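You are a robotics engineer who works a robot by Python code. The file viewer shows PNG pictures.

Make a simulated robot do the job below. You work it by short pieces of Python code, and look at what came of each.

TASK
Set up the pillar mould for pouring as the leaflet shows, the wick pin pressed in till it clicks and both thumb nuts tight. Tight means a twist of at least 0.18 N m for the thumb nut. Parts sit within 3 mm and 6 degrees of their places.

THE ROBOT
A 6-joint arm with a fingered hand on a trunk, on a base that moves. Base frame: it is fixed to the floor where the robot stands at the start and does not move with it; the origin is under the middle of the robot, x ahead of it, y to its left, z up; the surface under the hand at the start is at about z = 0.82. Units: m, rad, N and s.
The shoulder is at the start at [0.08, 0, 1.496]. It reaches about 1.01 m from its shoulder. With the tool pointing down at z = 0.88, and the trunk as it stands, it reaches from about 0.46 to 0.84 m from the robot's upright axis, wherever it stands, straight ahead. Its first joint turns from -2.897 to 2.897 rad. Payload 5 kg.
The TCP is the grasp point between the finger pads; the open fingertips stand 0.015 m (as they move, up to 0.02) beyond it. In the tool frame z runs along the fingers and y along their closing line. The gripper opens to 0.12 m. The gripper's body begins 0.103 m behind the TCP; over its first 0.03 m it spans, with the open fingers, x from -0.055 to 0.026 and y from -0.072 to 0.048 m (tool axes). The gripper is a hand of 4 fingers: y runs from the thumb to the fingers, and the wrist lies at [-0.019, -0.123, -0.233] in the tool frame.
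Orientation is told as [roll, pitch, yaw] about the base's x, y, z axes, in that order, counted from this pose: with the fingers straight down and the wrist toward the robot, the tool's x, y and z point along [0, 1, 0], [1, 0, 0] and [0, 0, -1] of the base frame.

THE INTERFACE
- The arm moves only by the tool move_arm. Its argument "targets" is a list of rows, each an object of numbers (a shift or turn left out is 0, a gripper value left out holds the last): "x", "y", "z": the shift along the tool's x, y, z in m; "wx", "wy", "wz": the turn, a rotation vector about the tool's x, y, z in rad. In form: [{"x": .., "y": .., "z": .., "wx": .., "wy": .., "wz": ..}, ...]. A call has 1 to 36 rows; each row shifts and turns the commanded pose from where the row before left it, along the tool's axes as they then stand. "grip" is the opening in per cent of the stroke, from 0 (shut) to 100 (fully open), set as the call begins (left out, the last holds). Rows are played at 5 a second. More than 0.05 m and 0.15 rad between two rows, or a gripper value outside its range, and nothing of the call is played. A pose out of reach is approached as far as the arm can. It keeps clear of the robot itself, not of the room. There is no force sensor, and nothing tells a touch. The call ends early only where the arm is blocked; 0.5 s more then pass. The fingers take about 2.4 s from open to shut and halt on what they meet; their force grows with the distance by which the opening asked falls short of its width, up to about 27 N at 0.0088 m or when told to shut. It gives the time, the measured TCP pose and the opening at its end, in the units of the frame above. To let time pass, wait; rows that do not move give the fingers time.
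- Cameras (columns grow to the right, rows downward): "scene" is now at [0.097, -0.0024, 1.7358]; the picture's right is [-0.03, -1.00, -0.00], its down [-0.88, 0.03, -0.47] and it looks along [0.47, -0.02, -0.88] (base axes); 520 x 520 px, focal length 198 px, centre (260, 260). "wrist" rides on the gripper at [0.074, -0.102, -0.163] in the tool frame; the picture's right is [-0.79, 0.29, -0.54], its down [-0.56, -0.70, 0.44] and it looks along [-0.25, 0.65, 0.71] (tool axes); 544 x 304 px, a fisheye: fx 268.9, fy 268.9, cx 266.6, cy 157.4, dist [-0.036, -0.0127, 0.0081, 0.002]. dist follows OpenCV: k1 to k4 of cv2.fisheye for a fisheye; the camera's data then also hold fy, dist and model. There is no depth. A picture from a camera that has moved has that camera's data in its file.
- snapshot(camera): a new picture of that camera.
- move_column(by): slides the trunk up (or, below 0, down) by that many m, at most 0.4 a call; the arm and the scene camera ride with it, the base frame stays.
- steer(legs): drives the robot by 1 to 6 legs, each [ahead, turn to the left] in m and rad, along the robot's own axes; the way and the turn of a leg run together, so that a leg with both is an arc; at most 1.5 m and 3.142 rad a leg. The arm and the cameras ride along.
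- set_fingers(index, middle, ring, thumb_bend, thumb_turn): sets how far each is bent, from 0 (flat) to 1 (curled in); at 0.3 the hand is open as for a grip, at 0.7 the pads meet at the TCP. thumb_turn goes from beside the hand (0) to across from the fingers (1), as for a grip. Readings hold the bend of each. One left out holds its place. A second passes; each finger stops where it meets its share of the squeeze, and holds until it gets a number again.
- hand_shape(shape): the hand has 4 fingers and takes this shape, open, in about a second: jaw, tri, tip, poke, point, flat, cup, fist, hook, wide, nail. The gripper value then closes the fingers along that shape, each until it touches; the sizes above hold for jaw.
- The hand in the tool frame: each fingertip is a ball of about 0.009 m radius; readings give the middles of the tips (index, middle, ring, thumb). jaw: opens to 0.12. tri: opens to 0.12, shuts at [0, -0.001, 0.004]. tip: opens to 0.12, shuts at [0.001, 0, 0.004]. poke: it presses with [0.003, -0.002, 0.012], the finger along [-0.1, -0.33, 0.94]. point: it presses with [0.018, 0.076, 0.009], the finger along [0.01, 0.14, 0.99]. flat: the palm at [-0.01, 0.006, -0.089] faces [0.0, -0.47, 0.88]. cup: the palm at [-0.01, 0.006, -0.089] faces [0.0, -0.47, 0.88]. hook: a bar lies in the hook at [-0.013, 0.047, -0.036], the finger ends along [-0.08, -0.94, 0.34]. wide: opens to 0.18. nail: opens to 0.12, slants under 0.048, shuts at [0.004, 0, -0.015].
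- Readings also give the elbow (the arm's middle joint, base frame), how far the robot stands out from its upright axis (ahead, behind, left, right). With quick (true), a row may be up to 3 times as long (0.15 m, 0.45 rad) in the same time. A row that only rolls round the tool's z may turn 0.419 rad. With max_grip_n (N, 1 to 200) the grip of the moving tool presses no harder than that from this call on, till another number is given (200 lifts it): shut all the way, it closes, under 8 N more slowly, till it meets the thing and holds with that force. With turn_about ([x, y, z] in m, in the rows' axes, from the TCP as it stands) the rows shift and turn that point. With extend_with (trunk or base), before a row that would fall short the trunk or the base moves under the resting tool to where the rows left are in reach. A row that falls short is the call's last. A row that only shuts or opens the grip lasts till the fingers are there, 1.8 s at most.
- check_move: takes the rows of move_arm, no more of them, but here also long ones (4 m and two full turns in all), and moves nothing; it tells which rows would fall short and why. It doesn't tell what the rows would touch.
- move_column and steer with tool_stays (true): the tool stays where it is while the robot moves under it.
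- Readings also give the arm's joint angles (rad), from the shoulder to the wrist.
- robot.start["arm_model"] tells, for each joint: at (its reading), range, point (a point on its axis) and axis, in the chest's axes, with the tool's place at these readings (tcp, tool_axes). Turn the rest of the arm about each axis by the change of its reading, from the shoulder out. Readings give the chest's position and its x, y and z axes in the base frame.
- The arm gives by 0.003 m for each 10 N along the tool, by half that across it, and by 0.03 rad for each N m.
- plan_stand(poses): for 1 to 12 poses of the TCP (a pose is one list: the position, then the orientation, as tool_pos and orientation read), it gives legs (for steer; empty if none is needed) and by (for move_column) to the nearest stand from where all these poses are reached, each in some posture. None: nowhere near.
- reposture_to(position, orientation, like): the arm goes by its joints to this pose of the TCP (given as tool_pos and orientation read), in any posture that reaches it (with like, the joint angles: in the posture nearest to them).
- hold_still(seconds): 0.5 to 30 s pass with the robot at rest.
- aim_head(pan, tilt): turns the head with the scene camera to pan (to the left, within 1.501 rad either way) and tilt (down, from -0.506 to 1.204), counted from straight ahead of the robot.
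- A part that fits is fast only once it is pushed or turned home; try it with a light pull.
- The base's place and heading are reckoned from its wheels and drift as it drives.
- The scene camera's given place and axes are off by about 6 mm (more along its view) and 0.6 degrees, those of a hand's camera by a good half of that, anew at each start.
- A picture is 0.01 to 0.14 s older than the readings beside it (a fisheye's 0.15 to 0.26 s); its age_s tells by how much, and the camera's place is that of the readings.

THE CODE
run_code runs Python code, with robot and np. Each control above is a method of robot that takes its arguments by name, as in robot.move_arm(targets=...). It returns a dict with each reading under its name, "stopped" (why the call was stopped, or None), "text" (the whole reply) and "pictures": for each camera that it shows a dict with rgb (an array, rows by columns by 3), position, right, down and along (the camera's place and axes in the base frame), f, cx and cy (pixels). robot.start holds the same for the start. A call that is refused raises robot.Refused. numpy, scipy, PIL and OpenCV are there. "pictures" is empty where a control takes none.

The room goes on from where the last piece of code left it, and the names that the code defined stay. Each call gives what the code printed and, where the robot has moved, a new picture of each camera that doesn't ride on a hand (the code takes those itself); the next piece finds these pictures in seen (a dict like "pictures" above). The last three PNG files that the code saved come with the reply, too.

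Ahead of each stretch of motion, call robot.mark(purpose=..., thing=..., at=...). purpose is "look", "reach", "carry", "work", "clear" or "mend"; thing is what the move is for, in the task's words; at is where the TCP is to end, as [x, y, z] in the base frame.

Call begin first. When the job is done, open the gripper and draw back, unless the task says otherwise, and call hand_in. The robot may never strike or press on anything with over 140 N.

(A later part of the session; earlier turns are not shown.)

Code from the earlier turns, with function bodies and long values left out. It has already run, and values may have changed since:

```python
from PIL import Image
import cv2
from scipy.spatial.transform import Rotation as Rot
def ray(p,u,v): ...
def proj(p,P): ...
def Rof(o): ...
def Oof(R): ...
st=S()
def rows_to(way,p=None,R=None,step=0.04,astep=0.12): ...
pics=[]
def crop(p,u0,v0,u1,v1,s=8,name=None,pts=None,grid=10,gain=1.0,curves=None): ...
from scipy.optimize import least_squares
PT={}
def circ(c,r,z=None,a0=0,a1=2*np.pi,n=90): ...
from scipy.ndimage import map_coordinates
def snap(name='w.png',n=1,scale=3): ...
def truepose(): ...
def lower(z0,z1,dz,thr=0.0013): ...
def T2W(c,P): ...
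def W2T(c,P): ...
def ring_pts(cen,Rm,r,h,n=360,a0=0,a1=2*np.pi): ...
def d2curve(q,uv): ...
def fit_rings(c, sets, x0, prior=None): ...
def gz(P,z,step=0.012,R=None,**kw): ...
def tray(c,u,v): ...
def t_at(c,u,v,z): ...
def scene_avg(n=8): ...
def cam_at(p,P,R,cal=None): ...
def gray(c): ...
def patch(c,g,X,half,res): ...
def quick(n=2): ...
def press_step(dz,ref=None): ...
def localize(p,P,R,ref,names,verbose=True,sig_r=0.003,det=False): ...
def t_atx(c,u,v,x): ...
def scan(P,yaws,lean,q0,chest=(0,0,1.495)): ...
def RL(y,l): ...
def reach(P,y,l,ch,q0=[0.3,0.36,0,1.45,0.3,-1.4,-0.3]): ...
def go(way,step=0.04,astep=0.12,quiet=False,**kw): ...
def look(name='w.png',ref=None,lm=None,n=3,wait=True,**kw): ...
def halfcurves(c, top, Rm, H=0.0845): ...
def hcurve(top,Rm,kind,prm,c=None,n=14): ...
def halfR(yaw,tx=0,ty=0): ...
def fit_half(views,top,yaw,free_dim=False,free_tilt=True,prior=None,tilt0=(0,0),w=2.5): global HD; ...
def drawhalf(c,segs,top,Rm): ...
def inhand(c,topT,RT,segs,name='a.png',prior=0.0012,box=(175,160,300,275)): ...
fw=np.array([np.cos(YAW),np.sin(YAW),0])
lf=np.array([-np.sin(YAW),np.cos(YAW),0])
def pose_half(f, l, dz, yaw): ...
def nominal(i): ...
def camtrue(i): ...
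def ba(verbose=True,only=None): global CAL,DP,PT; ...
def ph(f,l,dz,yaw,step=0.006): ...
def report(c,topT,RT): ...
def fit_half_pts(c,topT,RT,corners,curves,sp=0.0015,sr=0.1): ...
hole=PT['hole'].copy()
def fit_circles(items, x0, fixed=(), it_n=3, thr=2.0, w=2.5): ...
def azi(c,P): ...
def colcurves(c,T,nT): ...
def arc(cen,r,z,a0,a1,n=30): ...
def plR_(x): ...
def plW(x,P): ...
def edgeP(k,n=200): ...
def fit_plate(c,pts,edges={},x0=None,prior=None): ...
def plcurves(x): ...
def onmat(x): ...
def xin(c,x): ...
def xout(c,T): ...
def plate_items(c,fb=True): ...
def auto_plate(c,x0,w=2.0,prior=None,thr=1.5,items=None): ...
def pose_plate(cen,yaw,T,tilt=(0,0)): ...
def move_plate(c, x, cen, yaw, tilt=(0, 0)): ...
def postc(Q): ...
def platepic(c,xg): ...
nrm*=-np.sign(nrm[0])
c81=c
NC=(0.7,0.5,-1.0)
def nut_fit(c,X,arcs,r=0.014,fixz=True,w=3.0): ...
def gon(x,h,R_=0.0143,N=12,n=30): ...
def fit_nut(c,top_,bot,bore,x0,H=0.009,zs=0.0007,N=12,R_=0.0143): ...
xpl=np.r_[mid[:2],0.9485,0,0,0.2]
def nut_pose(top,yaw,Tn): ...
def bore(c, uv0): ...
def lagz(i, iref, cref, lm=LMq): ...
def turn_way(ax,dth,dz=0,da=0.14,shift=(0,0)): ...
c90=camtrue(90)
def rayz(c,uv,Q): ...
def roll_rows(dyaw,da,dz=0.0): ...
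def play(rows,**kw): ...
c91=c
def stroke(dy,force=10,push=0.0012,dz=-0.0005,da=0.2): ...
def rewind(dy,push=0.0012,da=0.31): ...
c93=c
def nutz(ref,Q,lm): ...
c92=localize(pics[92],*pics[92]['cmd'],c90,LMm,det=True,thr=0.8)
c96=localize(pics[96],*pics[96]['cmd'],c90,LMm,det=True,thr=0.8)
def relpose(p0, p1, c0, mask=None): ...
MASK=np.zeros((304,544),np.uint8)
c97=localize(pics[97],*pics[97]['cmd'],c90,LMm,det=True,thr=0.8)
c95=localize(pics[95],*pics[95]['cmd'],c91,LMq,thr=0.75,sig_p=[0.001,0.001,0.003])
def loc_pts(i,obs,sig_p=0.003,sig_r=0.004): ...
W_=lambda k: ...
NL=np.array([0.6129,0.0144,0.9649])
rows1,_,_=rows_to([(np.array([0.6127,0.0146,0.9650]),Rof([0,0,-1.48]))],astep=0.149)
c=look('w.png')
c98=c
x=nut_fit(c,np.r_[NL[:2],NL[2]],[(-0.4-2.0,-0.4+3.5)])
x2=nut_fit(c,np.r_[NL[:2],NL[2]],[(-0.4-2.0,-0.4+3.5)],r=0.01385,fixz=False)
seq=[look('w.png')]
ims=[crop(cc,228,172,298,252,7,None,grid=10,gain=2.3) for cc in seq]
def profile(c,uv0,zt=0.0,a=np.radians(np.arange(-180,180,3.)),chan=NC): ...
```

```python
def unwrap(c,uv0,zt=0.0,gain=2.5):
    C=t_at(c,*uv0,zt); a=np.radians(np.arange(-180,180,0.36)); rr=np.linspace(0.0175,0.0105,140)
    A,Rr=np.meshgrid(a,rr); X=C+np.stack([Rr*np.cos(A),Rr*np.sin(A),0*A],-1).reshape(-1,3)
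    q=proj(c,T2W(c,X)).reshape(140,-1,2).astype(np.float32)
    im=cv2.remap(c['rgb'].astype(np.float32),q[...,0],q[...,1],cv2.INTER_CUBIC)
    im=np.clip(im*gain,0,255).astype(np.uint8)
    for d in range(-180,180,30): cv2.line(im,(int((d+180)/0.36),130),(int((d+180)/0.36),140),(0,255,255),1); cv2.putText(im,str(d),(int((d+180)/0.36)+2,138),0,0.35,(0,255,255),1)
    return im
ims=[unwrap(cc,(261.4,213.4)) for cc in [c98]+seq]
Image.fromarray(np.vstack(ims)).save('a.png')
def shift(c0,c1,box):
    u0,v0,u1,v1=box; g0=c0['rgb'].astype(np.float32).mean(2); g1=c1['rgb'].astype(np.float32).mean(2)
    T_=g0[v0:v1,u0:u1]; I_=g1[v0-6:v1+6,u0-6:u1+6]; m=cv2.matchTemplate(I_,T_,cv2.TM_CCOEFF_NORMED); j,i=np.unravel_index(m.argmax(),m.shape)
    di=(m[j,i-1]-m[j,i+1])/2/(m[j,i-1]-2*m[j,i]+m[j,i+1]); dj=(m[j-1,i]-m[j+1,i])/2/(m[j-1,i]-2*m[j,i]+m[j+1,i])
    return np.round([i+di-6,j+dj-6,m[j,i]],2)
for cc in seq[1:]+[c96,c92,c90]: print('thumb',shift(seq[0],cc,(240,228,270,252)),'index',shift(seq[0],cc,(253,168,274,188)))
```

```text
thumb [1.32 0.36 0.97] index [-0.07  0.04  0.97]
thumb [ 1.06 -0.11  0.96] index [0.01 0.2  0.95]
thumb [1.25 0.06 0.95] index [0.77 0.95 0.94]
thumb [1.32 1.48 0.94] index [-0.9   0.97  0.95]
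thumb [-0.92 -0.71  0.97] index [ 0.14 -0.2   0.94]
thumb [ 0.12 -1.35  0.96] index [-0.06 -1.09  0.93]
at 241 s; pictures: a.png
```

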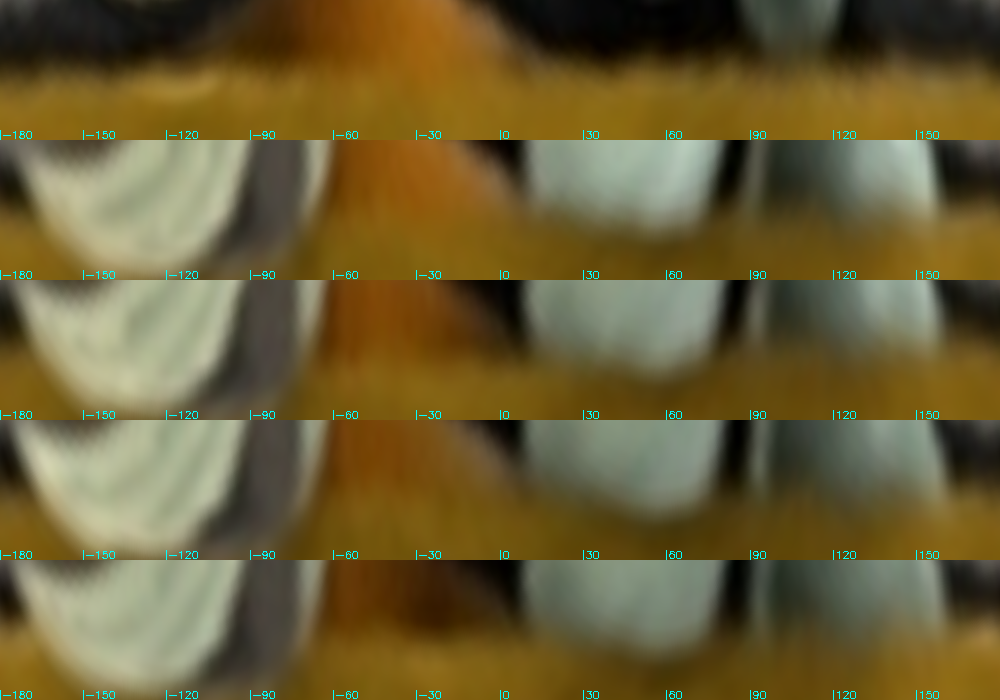

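```python
LEAFN=nrm.copy(); LEAFP=PT['leafL'].copy(); LEAFU=(X:=np.array([0.877,-0.032,1.087]))-LEAFP
def depth_pt(c0,u,v):
    d=np.ravel(ray(c0,u,v)); o=c0['position']; best=3.0
    t=((LEAFP-o)@LEAFN)/(d@LEAFN)
    if t>0:
        Y=o+t*d-LEAFP
        if -0.43<Y@lf<0.005 and -0.003<Y[2]<0.265: best=min(best,t)
    if d[2]<0:
        t=(0.847-o[2])/d[2]; Y=o+t*d-hole
        if abs(Y@fw)<0.056 and abs(Y@lf)<0.076: best=min(best,t)
        t=(0.828-o[2])/d[2]; Y=o+t*d
        if 0.37<Y@fw<1.02 and -1.2<Y@lf<0.25: best=min(best,t)
        best=min(best,-o[2]/d[2])
    if d@fw>0: best=min(best,(1.02-o@fw)/(d@fw))
    if d@lf<0: best=min(best,(-1.5-o@lf)/(d@lf))
    return o+best*d
def relpose(p0,p1,c0,mask=MASK):
    g0=cv2.cvtColor(p0['rgb'],cv2.COLOR_RGB2GRAY); g1=cv2.cvtColor(p1['rgb'],cv2.COLOR_RGB2GRAY)
    g1=np.clip(g1*(g0[mask>0].mean()/g1[mask>0].mean()),0,255).astype(np.uint8)
    q=cv2.goodFeaturesToTrack(g0,300,0.01,5,mask=mask)
    q1,ok,_=cv2.calcOpticalFlowPyrLK(g0,g1,q,None,winSize=(13,13),maxLevel=2)
    q=q[ok[:,0]>0,0].astype(float); q1=q1[ok[:,0]>0,0].astype(float)
    X=np.array([depth_pt(c0,u,v) for u,v in q]); P,R=c0['tool_pos'],c0['tool_R']; b=proj(cam_at(p0,P,R),X)
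    def f(x): return ((proj(cam_at(p0,P+x[:3],Rot.from_rotvec(x[3:]).as_matrix()@R),X)-b)-(q1-q)).ravel()/0.1
    s=least_squares(f,np.zeros(6),x_scale=1e-3,loss='cauchy')
    print('rel dP mm',np.round(s.x[:3]*1e3,2),'dR mrad',np.round(s.x[3:]*1e3,2),'n',len(X),'med res %.2f'%(np.median(np.abs(s.fun))*0.1),'sd',np.round(np.sqrt(np.diag(np.linalg.inv(s.jac.T@s.jac)))*1e3,2))
    return s.x
relpose(pics[96],pics[97],c96); relpose(pics[98],pics[99],c98)
q102=st.r['joint angles']
r=play([{}],grip=33,max_grip_n=200)
c=look('w.png',n=6); c103=c
relpose(pics[102],pics[103],seq[-1]); print(q102,st.r['joint angles'])
def gonfit(c,uv0,zt,arcs,Ns=(10,12,14,16,18,20,24)):
    a=np.radians(np.concatenate([np.arange(a0,a1,2.) for a0,a1 in arcs])); A,r_,sg=profile(c,uv0,zt,a)
    yaw=Oof(c['tool_R'])[2]; aw=yaw+np.pi/2-a   # world bearing of each sample
    B=np.stack([np.ones_like(a),np.cos(a),np.sin(a),np.cos(2*a),np.sin(2*a)],1); out=[]
    for N in Ns:
        co=np.linalg.lstsq(np.c_[B,np.cos(N*aw),np.sin(N*aw)],r_,rcond=None)[0]
        out.append('N%d amp %.3f ph %.1f'%(N,np.hypot(*co[-2:]),(np.degrees(np.arctan2(co[-1],co[-2]))/N)%(360/N)))
    return out
for nm_,cc,uv in (('81',c81,(249.3,221.1)),('91',c91,(258.3,213.4)),('93',c93,(257.9,213.3)),('94',cam_at(pics[94],*pics[94]['cmd']),(257.8,213.5)),('95',c95,(258,214.7)),('97',c97,(259.6,215.7)),('98',c98,(261.3,213.2)),('103',c103,bore(c103,(261,213)))):
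    zt=0.0209 if nm_=='81' else 0.0
    print(nm_,gonfit(cc,uv,zt,[(15,180),(-180,-150 if nm_=='81' else -110)],Ns=(12,14,16,20)))
```

```text
rel dP mm [ 0.88  0.91 -0.05] dR mrad [3.47 5.67 3.68] n 162 med res 0.07 sd [0.05 0.06 0.09 0.21 0.26 0.09]
rel dP mm [ 0.32 -0.07 -0.51] dR mrad [ 0.6  -1.79 -1.13] n 84 med res 0.02 sd [0.05 0.06 0.09 0.18 0.38 0.16]
t 243.2 err mm [ 0.6  2.5 -0.8] ori [-0.001, 0.005, -1.102] cmd yaw -1.100 w 0.04
pic 103
rel dP mm [-0.88  1.31  0.44] dR mrad [-0.22  0.84  1.85] n 171 med res 0.06 sd [0.06 0.04 0.08 0.13 0.39 0.09]
[-0.218, 0.426, 0.0, 1.539, -0.63, -1.744, 1.14] [-0.22, 0.426, 0.0, 1.539, -0.63, -1.745, 1.138]
81 ['N12 amp 0.196 ph 14.4', 'N14 amp 0.116 ph 20.8', 'N16 amp 0.062 ph 4.0', 'N20 amp 0.097 ph 10.2']
91 ['N12 amp 0.162 ph 9.2', 'N14 amp 0.170 ph 14.1', 'N16 amp 0.257 ph 0.8', 'N20 amp 0.130 ph 3.9']
93 ['N12 amp 0.262 ph 10.2', 'N14 amp 0.114 ph 19.9', 'N16 amp 0.061 ph 13.8', 'N20 amp 0.176 ph 7.3']
94 ['N12 amp 0.091 ph 19.8', 'N14 amp 0.082 ph 22.7', 'N16 amp 0.030 ph 12.9', 'N20 amp 0.139 ph 16.6']
95 ['N12 amp 0.171 ph 14.3', 'N14 amp 0.063 ph 9.9', 'N16 amp 0.048 ph 9.8', 'N20 amp 0.087 ph 10.0']
97 ['N12 amp 0.046 ph 15.7', 'N14 amp 0.055 ph 3.2', 'N16 amp 0.030 ph 9.3', 'N20 amp 0.058 ph 7.4']
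98 ['N12 amp 0.079 ph 12.6', 'N14 amp 0.029 ph 2.8', 'N16 amp 0.008 ph 9.0', 'N20 amp 0.059 ph 11.8']
103 ['N12 amp 0.158 ph 8.5', 'N14 amp 0.052 ph 18.2', 'N16 amp 0.025 ph 11.9', 'N20 amp 0.019 ph 0.6']
at 244 s; pictures: scene, w.png
```

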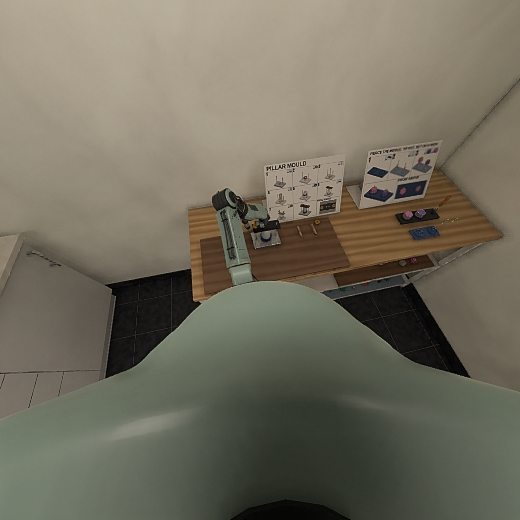

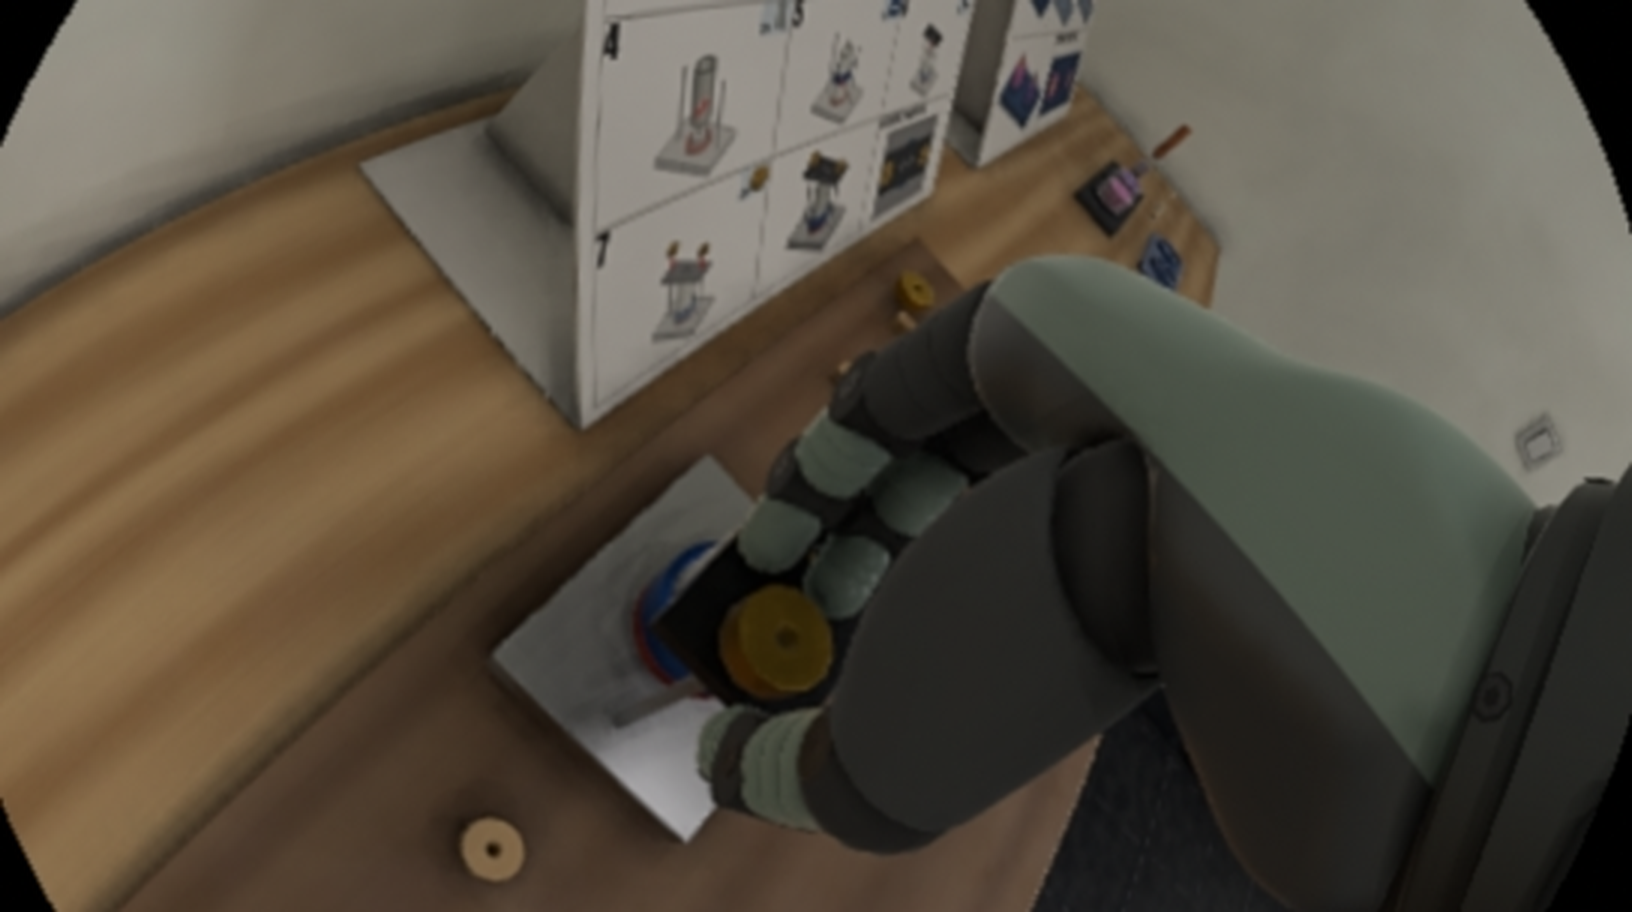

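```python
from scipy.spatial import ConvexHull
def sil_edges(c,uv0,zt,angs):
    # half-way crossing of the red channel along picture rays from the nut's middle
    im=c['rgb'][...,0].astype(float)*0.6+c['rgb'][...,1]*0.4; C=t_at(c,*uv0,zt)
    a=np.linspace(0,2*np.pi,73); ring=lambda h:proj(c,T2W(c,C+np.stack([0.014*np.cos(a),0.014*np.sin(a),0*a+h],1)))
    Pn=np.vstack([ring(0.0005),ring(0.0095)]); H=Pn[ConvexHull(Pn).vertices]; H=np.vstack([H,H[:1]]); m=H[:-1].mean(0)
    L=np.r_[0,np.cumsum(np.linalg.norm(np.diff(H,axis=0),axis=1))]; s=np.arange(0,L[-1],0.7); Q=np.stack([np.interp(s,L,H[:,0]),np.interp(s,L,H[:,1])],1)
    t=np.roll(Q,-2,0)-np.roll(Q,2,0); t/=np.linalg.norm(t,axis=1)[:,None]; n=np.stack([t[:,1],-t[:,0]],1); n*=np.sign(((Q-m)*n).sum(1))[:,None]
    out=[]; d=np.arange(-3,3.01,0.05)
    for q,nn in zip(Q,n):
        v=map_coordinates(im,[(q[1]+d*nn[1]),(q[0]+d*nn[0])],order=3); vi,vo=v[:16].mean(),v[-16:].mean()
        if vi-vo<25 or vo>35: continue
        k=np.where(v<(vi+vo)/2)[0]; k=k[k>16]
        if len(k): k=k[0]; out.append(q+nn*(d[k-1]+0.05*(v[k-1]-(vi+vo)/2)/(v[k-1]-v[k])))
    return np.array(out),C
def sil_fit(c,uv0,zt,N=12,show_=False):
    E,C=sil_edges(c,uv0,zt,None); Cw=T2W(c,C); res=[]
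    def hull(x,ph):
        a=ph+np.arange(N)*2*np.pi/N; V=np.stack([x[2]*np.cos(a),x[2]*np.sin(a),0*a],1)+Cw+[x[0],x[1],0]
        Pn=np.vstack([proj(c,V-[0,0,0.0005]),proj(c,V-[0,0,x[3]])]); return ConvexHull(Pn).equations
    phs=np.arange(0,360/N,1.5); x=np.array([0,0,0.0142,0.0095])
    for ph in phs:
        s=least_squares(lambda x:np.r_[(E@hull(x,np.radians(ph))[:,:2].T+hull(x,np.radians(ph))[:,2]).max(1)/0.12,(x[3]-0.0095)/0.001],x,x_scale=1e-4,loss='soft_l1'); x=s.x; res.append(s.cost)
    res=np.array(res); k=res.argmin(); print('N',N,'n',len(E),'phase %.1f'%phs[k],'cost min %.0f max %.0f'%(res.min(),res.max()),np.round(res[::2]).astype(int))
    return E
E=sil_fit(c98,(261.3,213.2),0); E2=sil_fit(c103,bore(c103,(261,213)),0)
sil_fit(c97,(259.6,215.7),0.003)
for i,uv in ((91,(258.3,213.4)),(93,(257.9,213.3)),(94,(257.8,213.5)),(95,(258,214.7))): sil_fit(cam_at(pics[i],*pics[i]['cmd']),uv,0.001)
a=crop(c98,233,190,283,240,11,None,grid=0,gain=3.0,pts=list(E[::3])); b=crop(c103,233,190,283,240,11,None,grid=0,gain=3.0,pts=list(E2[::3]))
a0=crop(c98,233,190,283,240,11,None,grid=0,gain=3.0); b0=crop(c103,233,190,283,240,11,None,grid=0,gain=3.0)
Image.fromarray(np.vstack([np.hstack([a,b]),np.hstack([a0,b0])])).save('a.png')
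```

```text
N 12 n 137 phase 15.0 cost min 143 max 242 [237 219 196 174 153 143 167 205 233 242]
N 12 n 137 phase 7.5 cost min 132 max 227 [180 153 134 141 178 205 222 227 221 205]
N 12 n 90 phase 15.0 cost min 55 max 143 [143 127 105  82  64  55  67  94 120 138]
N 12 n 32 phase 7.5 cost min 29 max 68 [58 45 32 30 31 42 56 64 68 65]
N 12 n 32 phase 10.5 cost min 33 max 63 [57 47 38 33 34 40 49 57 62 62]
N 12 n 33 phase 24.0 cost min 36 max 57 [44 49 57 47 47 47 42 38 36 39]
N 12 n 31 phase 10.5 cost min 50 max 101 [101  94  53  50  50  58  71  87  74  69]
at 244 s; pictures: a.png
```

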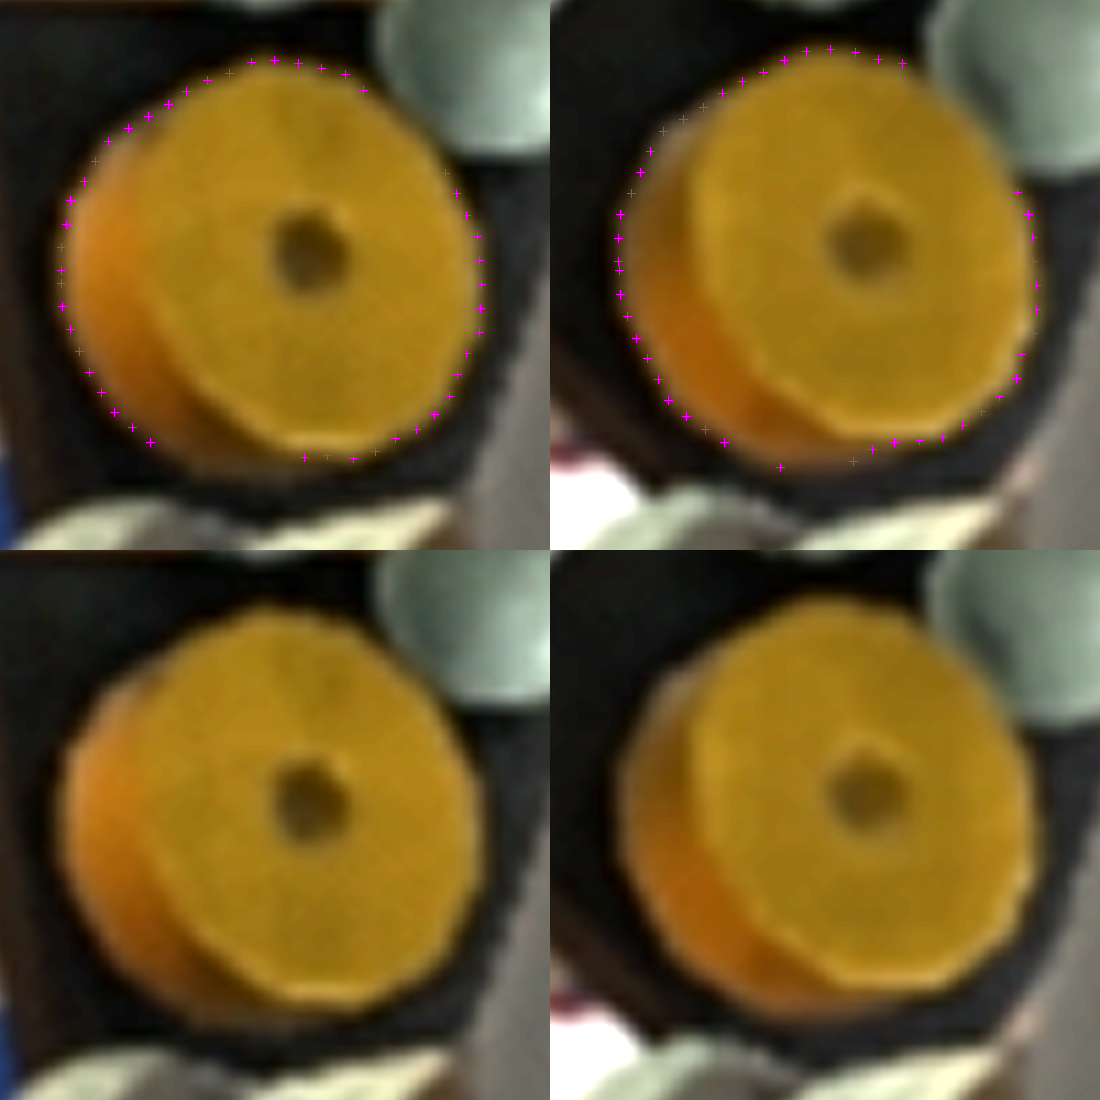

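```python
A=np.radians(165)
st_keep=st.p.copy()
r=play(roll_rows(A,0.31),grip=33)
c=look('w.png'); c104=c; print(bore(c,(259,213)))
r=play([{}]+roll_rows(-A,0.18),grip=0,max_grip_n=18)
c=look('w.png',wait=False); c105=c; print(st.r['fingertips'],'thumb',shift(seq[0],c,(240,228,270,252)))
r=play([{}],grip=33,max_grip_n=200)
c=look('w.png',n=6); c106=c
d=relpose(pics[103],pics[106],c103)
k106=cam_at(pics[106],c103['tool_pos']+d[:3],Rot.from_rotvec(d[3:]).as_matrix()@c103['tool_R'])
for cc in (c103,k106):
    x=nut_fit(cc,NL,[(-1.1-2.0,-1.1+3.5)]); print(np.round(proj(cc,x[:3]),2),rayz(cc,proj(cc,x[:3]),NL))
E=sil_fit(k106,bore(k106,(261,213)),0)
a0=crop(c103,228,185,288,245,9,None,grid=0,gain=3.0); b0=crop(c106,228,185,288,245,9,None,grid=0,gain=3.0)
Image.fromarray(np.hstack([a0,b0])).save('a.png')
```

```text
t 246.1 err mm [-1.2  0.7  0. ] ori [0.004, -0.007, 1.78] cmd yaw 1.780 w 0.0384
pic 104
[261.11849678 214.80156538]
t 251.7 err mm [ 1.7  0.8 -0.6] ori [0.002, 0.002, -1.101] cmd yaw -1.100 w 0.0152
pic 105
[[0.0108, 0.0133, 0.0043], [-0.0119, 0.0133, 0.0043], [-0.0331, -0.0055, -0.0769], [-0.0004, -0.0174, 0.0031]] thumb [ 1.33 -2.9   0.95]
t 253.4 err mm [-2.5  0.9  0. ] ori [-0.006, 0.006, -1.1] cmd yaw -1.100 w 0.0392
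pic 106
rel dP mm [-1.38 -0.34  0.75] dR mrad [-2.15  3.81 -0.74] n 143 med res 0.06 sd [0.05 0.05 0.08 0.13 0.34 0.1 ]
[0.6128 0.0123 0.9649 0.0141] rms 0.43 50
[261.8 212.2] (np.float64(0.9676752011379272), np.float64(0.00025961405159433365))
[0.6128 0.0127 0.9649 0.0141] rms 0.43 50
[259.58 211.51] (np.float64(0.9671317811242086), np.float64(0.0001780397539114618))
N 12 n 148 phase 0.0 cost min 90 max 287 [ 90 136 197 245 282 279 247 204 156 107]
at 254 s; pictures: scene, w.png, a.png
```

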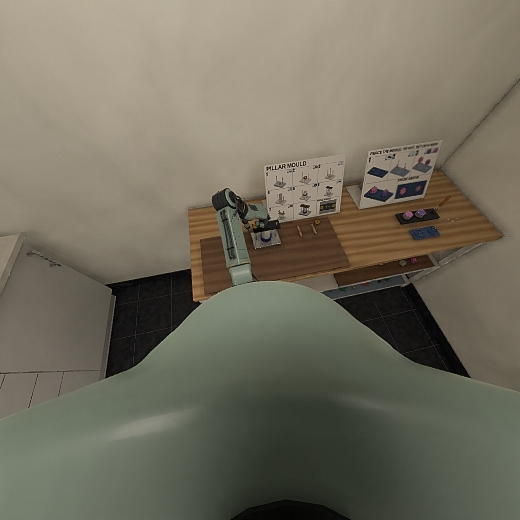

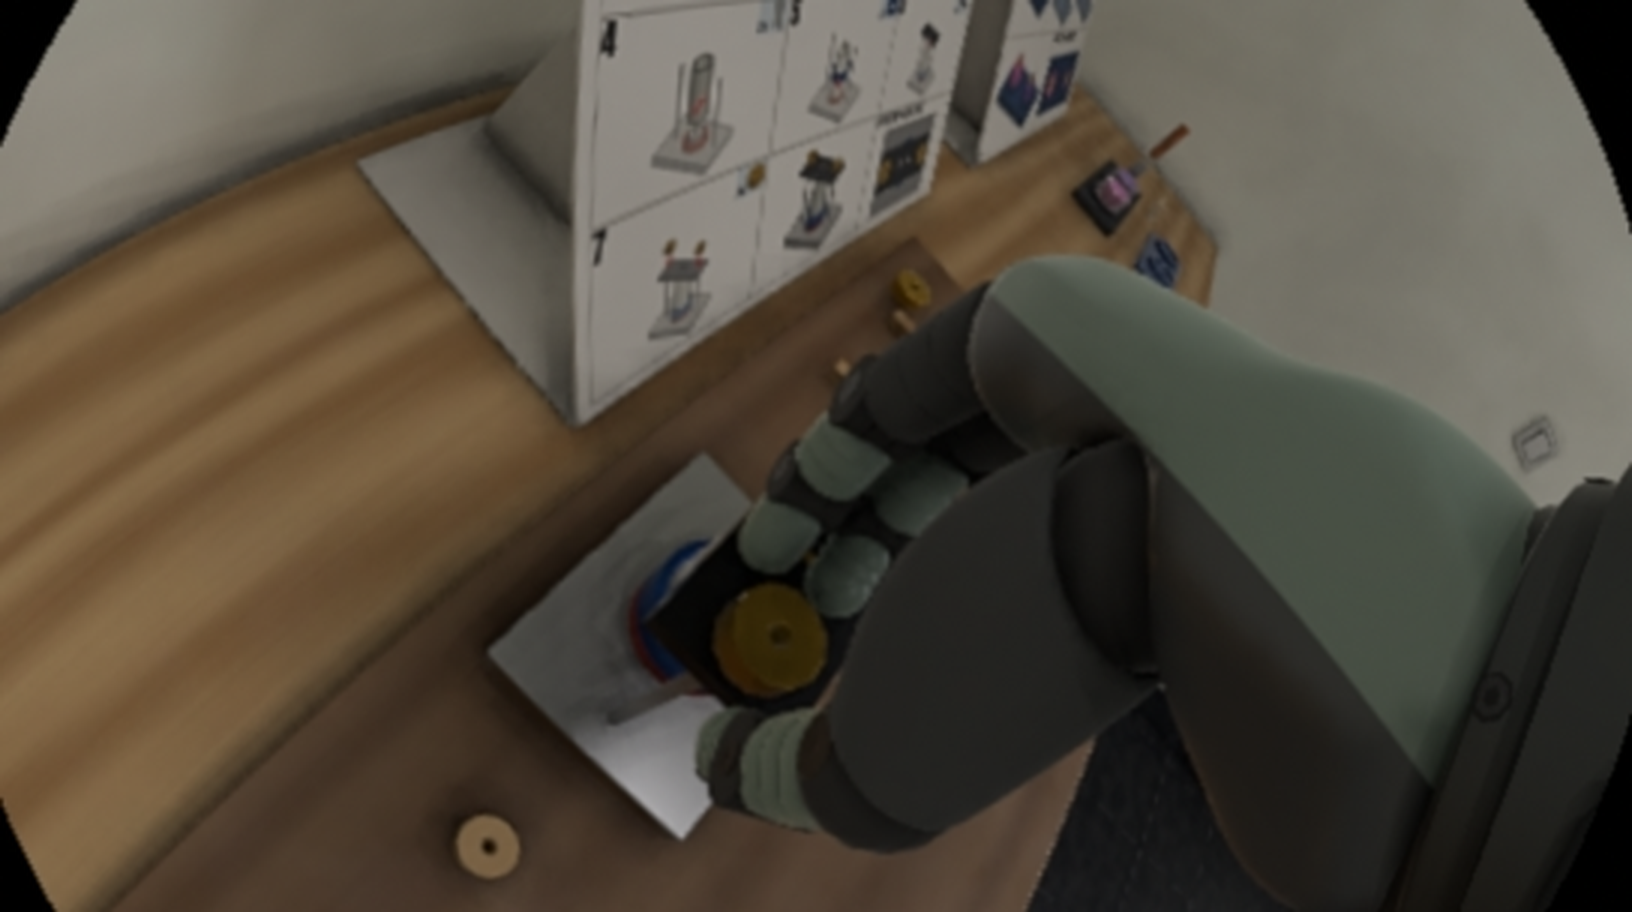

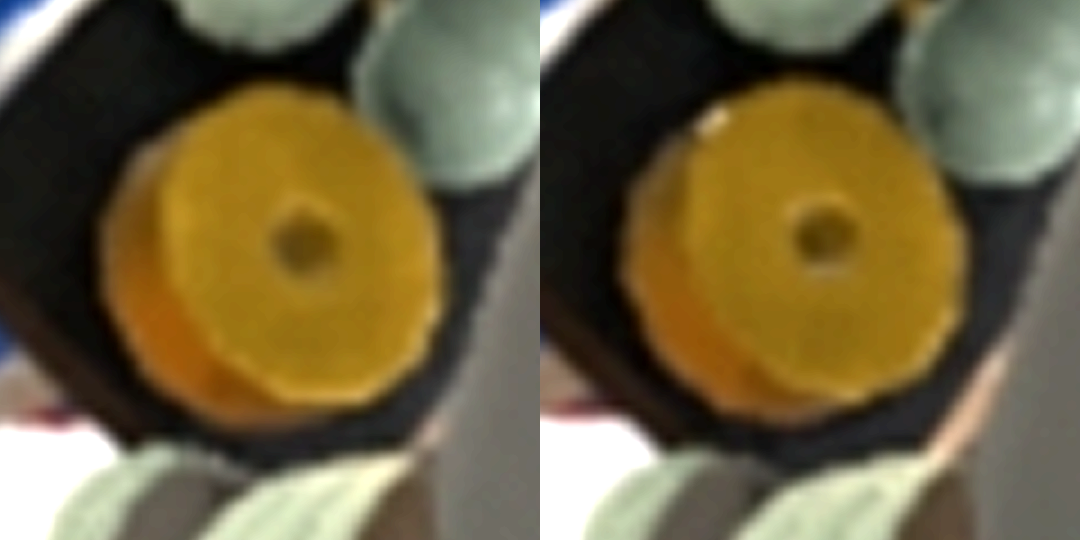

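```python
k106=localize(pics[106],*pics[106]['cmd'],c90,['cBL','cBR','leafL','nutR','cFL'],det=True,thr=0.75)
a=crop(seq[-1],215,165,305,265,6,None,grid=10,gain=2.5); b=crop(c105,215,165,305,265,6,None,grid=10,gain=2.5)
Image.fromarray(np.hstack([a,b])).save('a.png')
crop(c106,150,130,310,290,6,'b.png',grid=5,gain=2.5,pts=[W_('BL'),W_('FL'),PT['cBL'],PT['cBR'],PT['cFL'],PT['pinb'],PT['leafL']]);
```

```text
loc n=5 dP mm [-1.19  0.83 -1.2 ] dR [-1.4 -0.5 -4. ] rms px 0.22 ['cBL', 'cBR', 'leafL', 'nutR', 'cFL']
at 254 s; pictures: a.png, b.png
```

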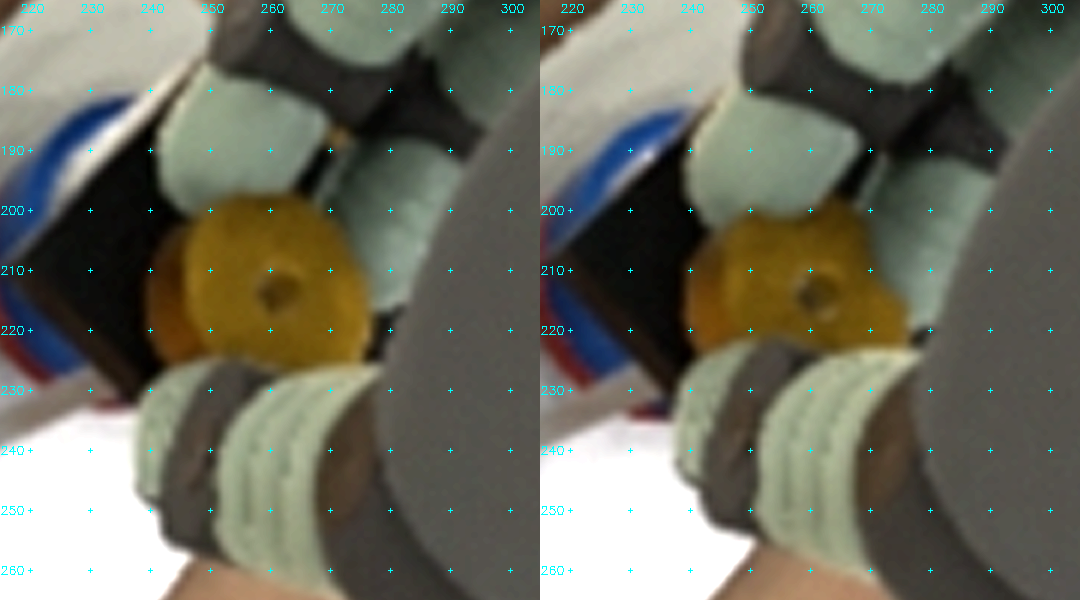

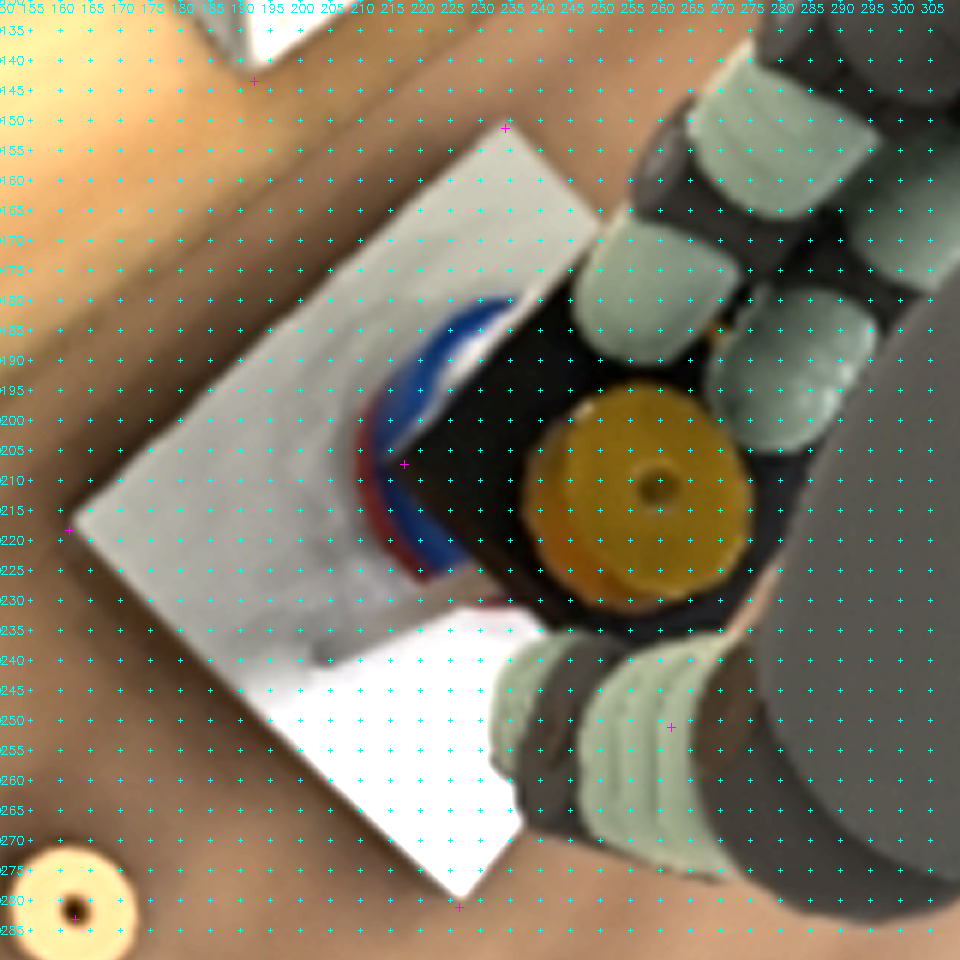

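```python
def nut_state(cc,Q,yaw):
    x=nut_fit(cc,Q,[(yaw-2.0,yaw+3.5)]); uv=proj(cc,x[:3]); print('   uv',np.round(uv,2),'z %.4f off %.4f'%rayz(cc,uv,Q),'in tool',np.round(W2T(cc,np.r_[Q[:2],rayz(cc,uv,Q)[0]])*1e3,1)); sil_fit(cc,uv,0)
def chain(cprev,iprev,i):
    d=relpose(pics[iprev],pics[i],cprev); return cam_at(pics[i],cprev['tool_pos']+d[:3],Rot.from_rotvec(d[3:]).as_matrix()@cprev['tool_R'])
nut_state(k106,NL,-1.1)
def firm_cycle(A,force=18,up=0.0):
    r=play(roll_rows(A,0.31,dz=up),grip=33)
    r=play([{}]+roll_rows(-A,0.18),grip=0,max_grip_n=force)
    cg=look('w.png',wait=False); print(st.r['fingertips'],'thumb',shift(seq[0],cg,(240,228,270,252)))
    r=play([{}],grip=33,max_grip_n=200)
    return cg,look('w.png',n=6)
cg,c=firm_cycle(A,up=0.0004); i=len(pics)-1
k108=chain(k106,106,i); nut_state(k108,NL,-1.1)
a0=crop(cg,228,185,288,245,9,None,grid=0,gain=3.0); b0=crop(c,228,185,288,245,9,None,grid=0,gain=3.0)
Image.fromarray(np.hstack([a0,b0])).save('a.png')
```

```text
[0.6132 0.0153 0.9649 0.0139] rms 0.43 50
   uv [259.58 211.52] z 0.9636 off 0.0002 in tool [0.8 1.5 0.2]
N 12 n 146 phase 28.5 cost min 93 max 288 [ 93 142 202 248 282 278 244 199 151 106]
t 256.6 err mm [-0.8  0.8 -1.1] ori [0.003, -0.008, 1.786] cmd yaw 1.780 w 0.0399
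t 261.3 err mm [-0.3  1.  -2.5] ori [-0.001, 0.005, -1.103] cmd yaw -1.100 w 0.0185
pic 107
[[0.0114, 0.0157, 0.0052], [-0.0117, 0.0169, 0.0038], [-0.033, -0.0048, -0.0786], [0.0008, -0.0206, 0.0026]] thumb [-0.07 -1.91  0.98]
t 262.8 err mm [-0.8  1.6 -0.6] ori [0.0, 0.003, -1.102] cmd yaw -1.100 w 0.0403
pic 108
rel dP mm [0.84 0.13 0.03] dR mrad [ 0.91 -3.38  2.14] n 155 med res 0.06 sd [0.05 0.05 0.08 0.13 0.36 0.1 ]
[0.6133 0.0155 0.9649 0.0138] rms 0.43 51
   uv [260.11 212.46] z 0.9633 off 0.0002 in tool [-0.   1.3  0.5]
N 12 n 125 phase 16.5 cost min 144 max 207 [203 207 196 178 164 149 145 164 184 196]
at 263 s; pictures: scene, w.png, a.png
```

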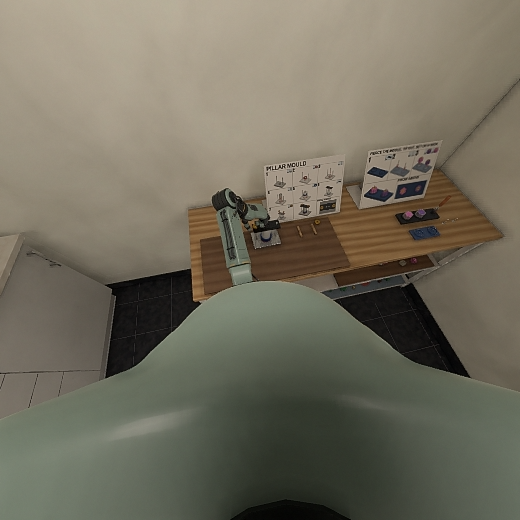

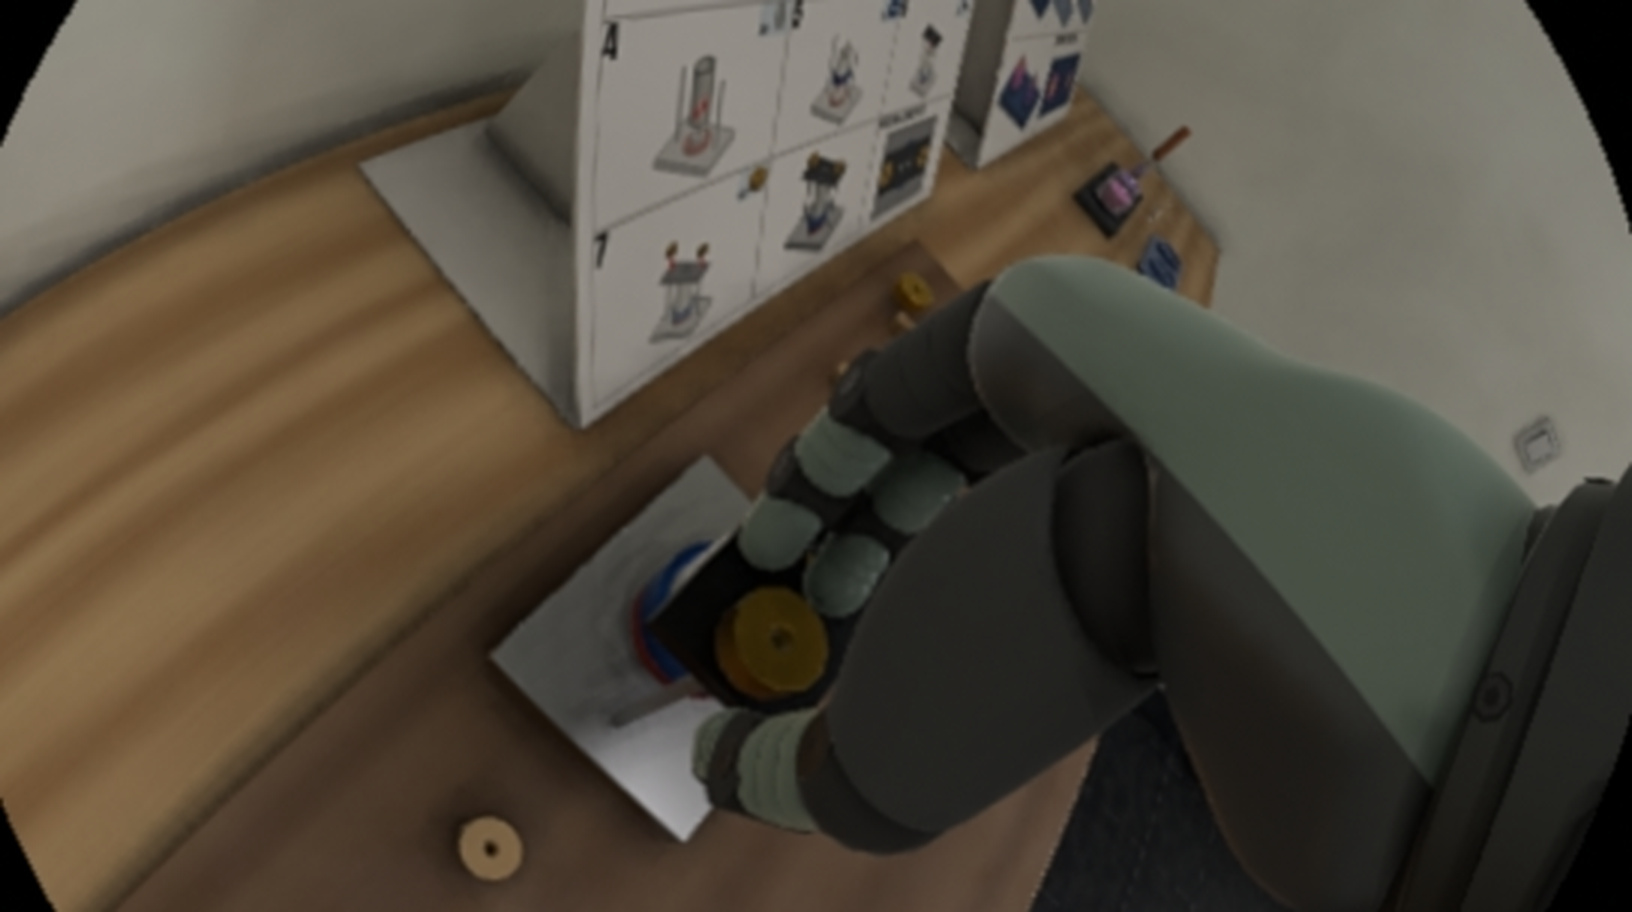

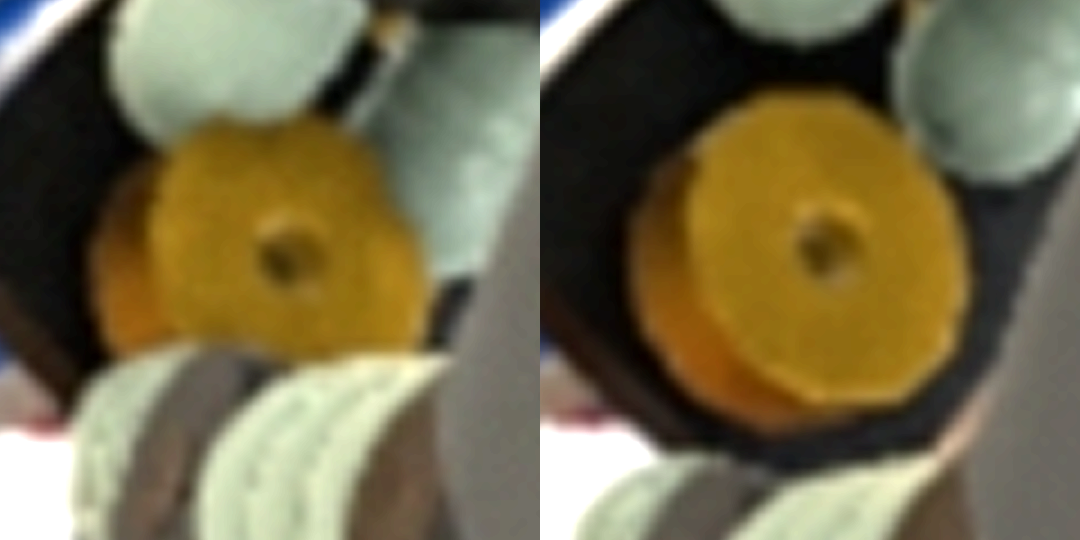

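```python
kp,ip=k108,108
for k in range(2):
    cg,c=firm_cycle(A); i=len(pics)-1
    kp=chain(kp,ip,i); ip=i; nut_state(kp,NL,-1.1)
a0=crop(cg,228,185,288,245,9,None,grid=0,gain=3.0); b0=crop(c,228,185,288,245,9,None,grid=0,gain=3.0)
Image.fromarray(np.hstack([a0,b0])).save('a.png')
```

```text
t 265.9 err mm [-0.5  1.1 -1.5] ori [0.005, -0.004, 1.785] cmd yaw 1.780 w 0.0407
t 270.3 err mm [ 0.7  1.1 -2.2] ori [-0.002, 0.004, -1.102] cmd yaw -1.100 w 0.0195
pic 109
[[0.0119, 0.017, 0.0032], [-0.0115, 0.017, 0.0043], [-0.0325, -0.0049, -0.0775], [0.0011, -0.0198, 0.0028]] thumb [-0.32 -2.09  0.96]
t 272.0 err mm [ 0.3  1.7 -0.7] ori [-0.004, 0.005, -1.099] cmd yaw -1.100 w 0.0389
pic 110
rel dP mm [-0.37 -0.21 -0.07] dR mrad [-0.06  3.02  2.37] n 164 med res 0.06 sd [0.05 0.05 0.08 0.12 0.36 0.09]
[0.6134 0.0157 0.9649 0.0137] rms 0.43 48
   uv [259.48 212.11] z 0.9631 off 0.0003 in tool [0.4 1.3 0.6]
N 12 n 143 phase 15.0 cost min 127 max 275 [274 269 245 201 151 127 145 185 223 255]
t 275.1 err mm [ 0.4  1.2 -1.1] ori [0.008, -0.001, 1.787] cmd yaw 1.780 w 0.04
t 279.6 err mm [-0.6  0.3 -1.8] ori [-0.002, 0.003, -1.106] cmd yaw -1.100 w 0.0186
pic 111
[[0.0119, 0.0149, 0.0047], [-0.0113, 0.0174, 0.0037], [-0.0332, -0.005, -0.0785], [0.0006, -0.0206, 0.003]] thumb [-0.83 -1.03  0.97]
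t 281.1 err mm [-0.2  1.9 -0.6] ori [-0.002, 0.001, -1.1] cmd yaw -1.100 w 0.0375
pic 112
rel dP mm [ 0.67 -0.07 -0.18] dR mrad [-1.91 -2.59 -2.22] n 148 med res 0.06 sd [0.06 0.05 0.08 0.14 0.35 0.1 ]
[0.6135 0.0163 0.9649 0.0138] rms 0.43 49
   uv [259.46 213.12] z 0.9623 off 0.0003 in tool [-0.2  0.9  1.3]
N 12 n 139 phase 9.0 cost min 118 max 254 [242 205 154 118 129 162 198 227 248 254]
at 282 s; pictures: scene, w.png, a.png
```

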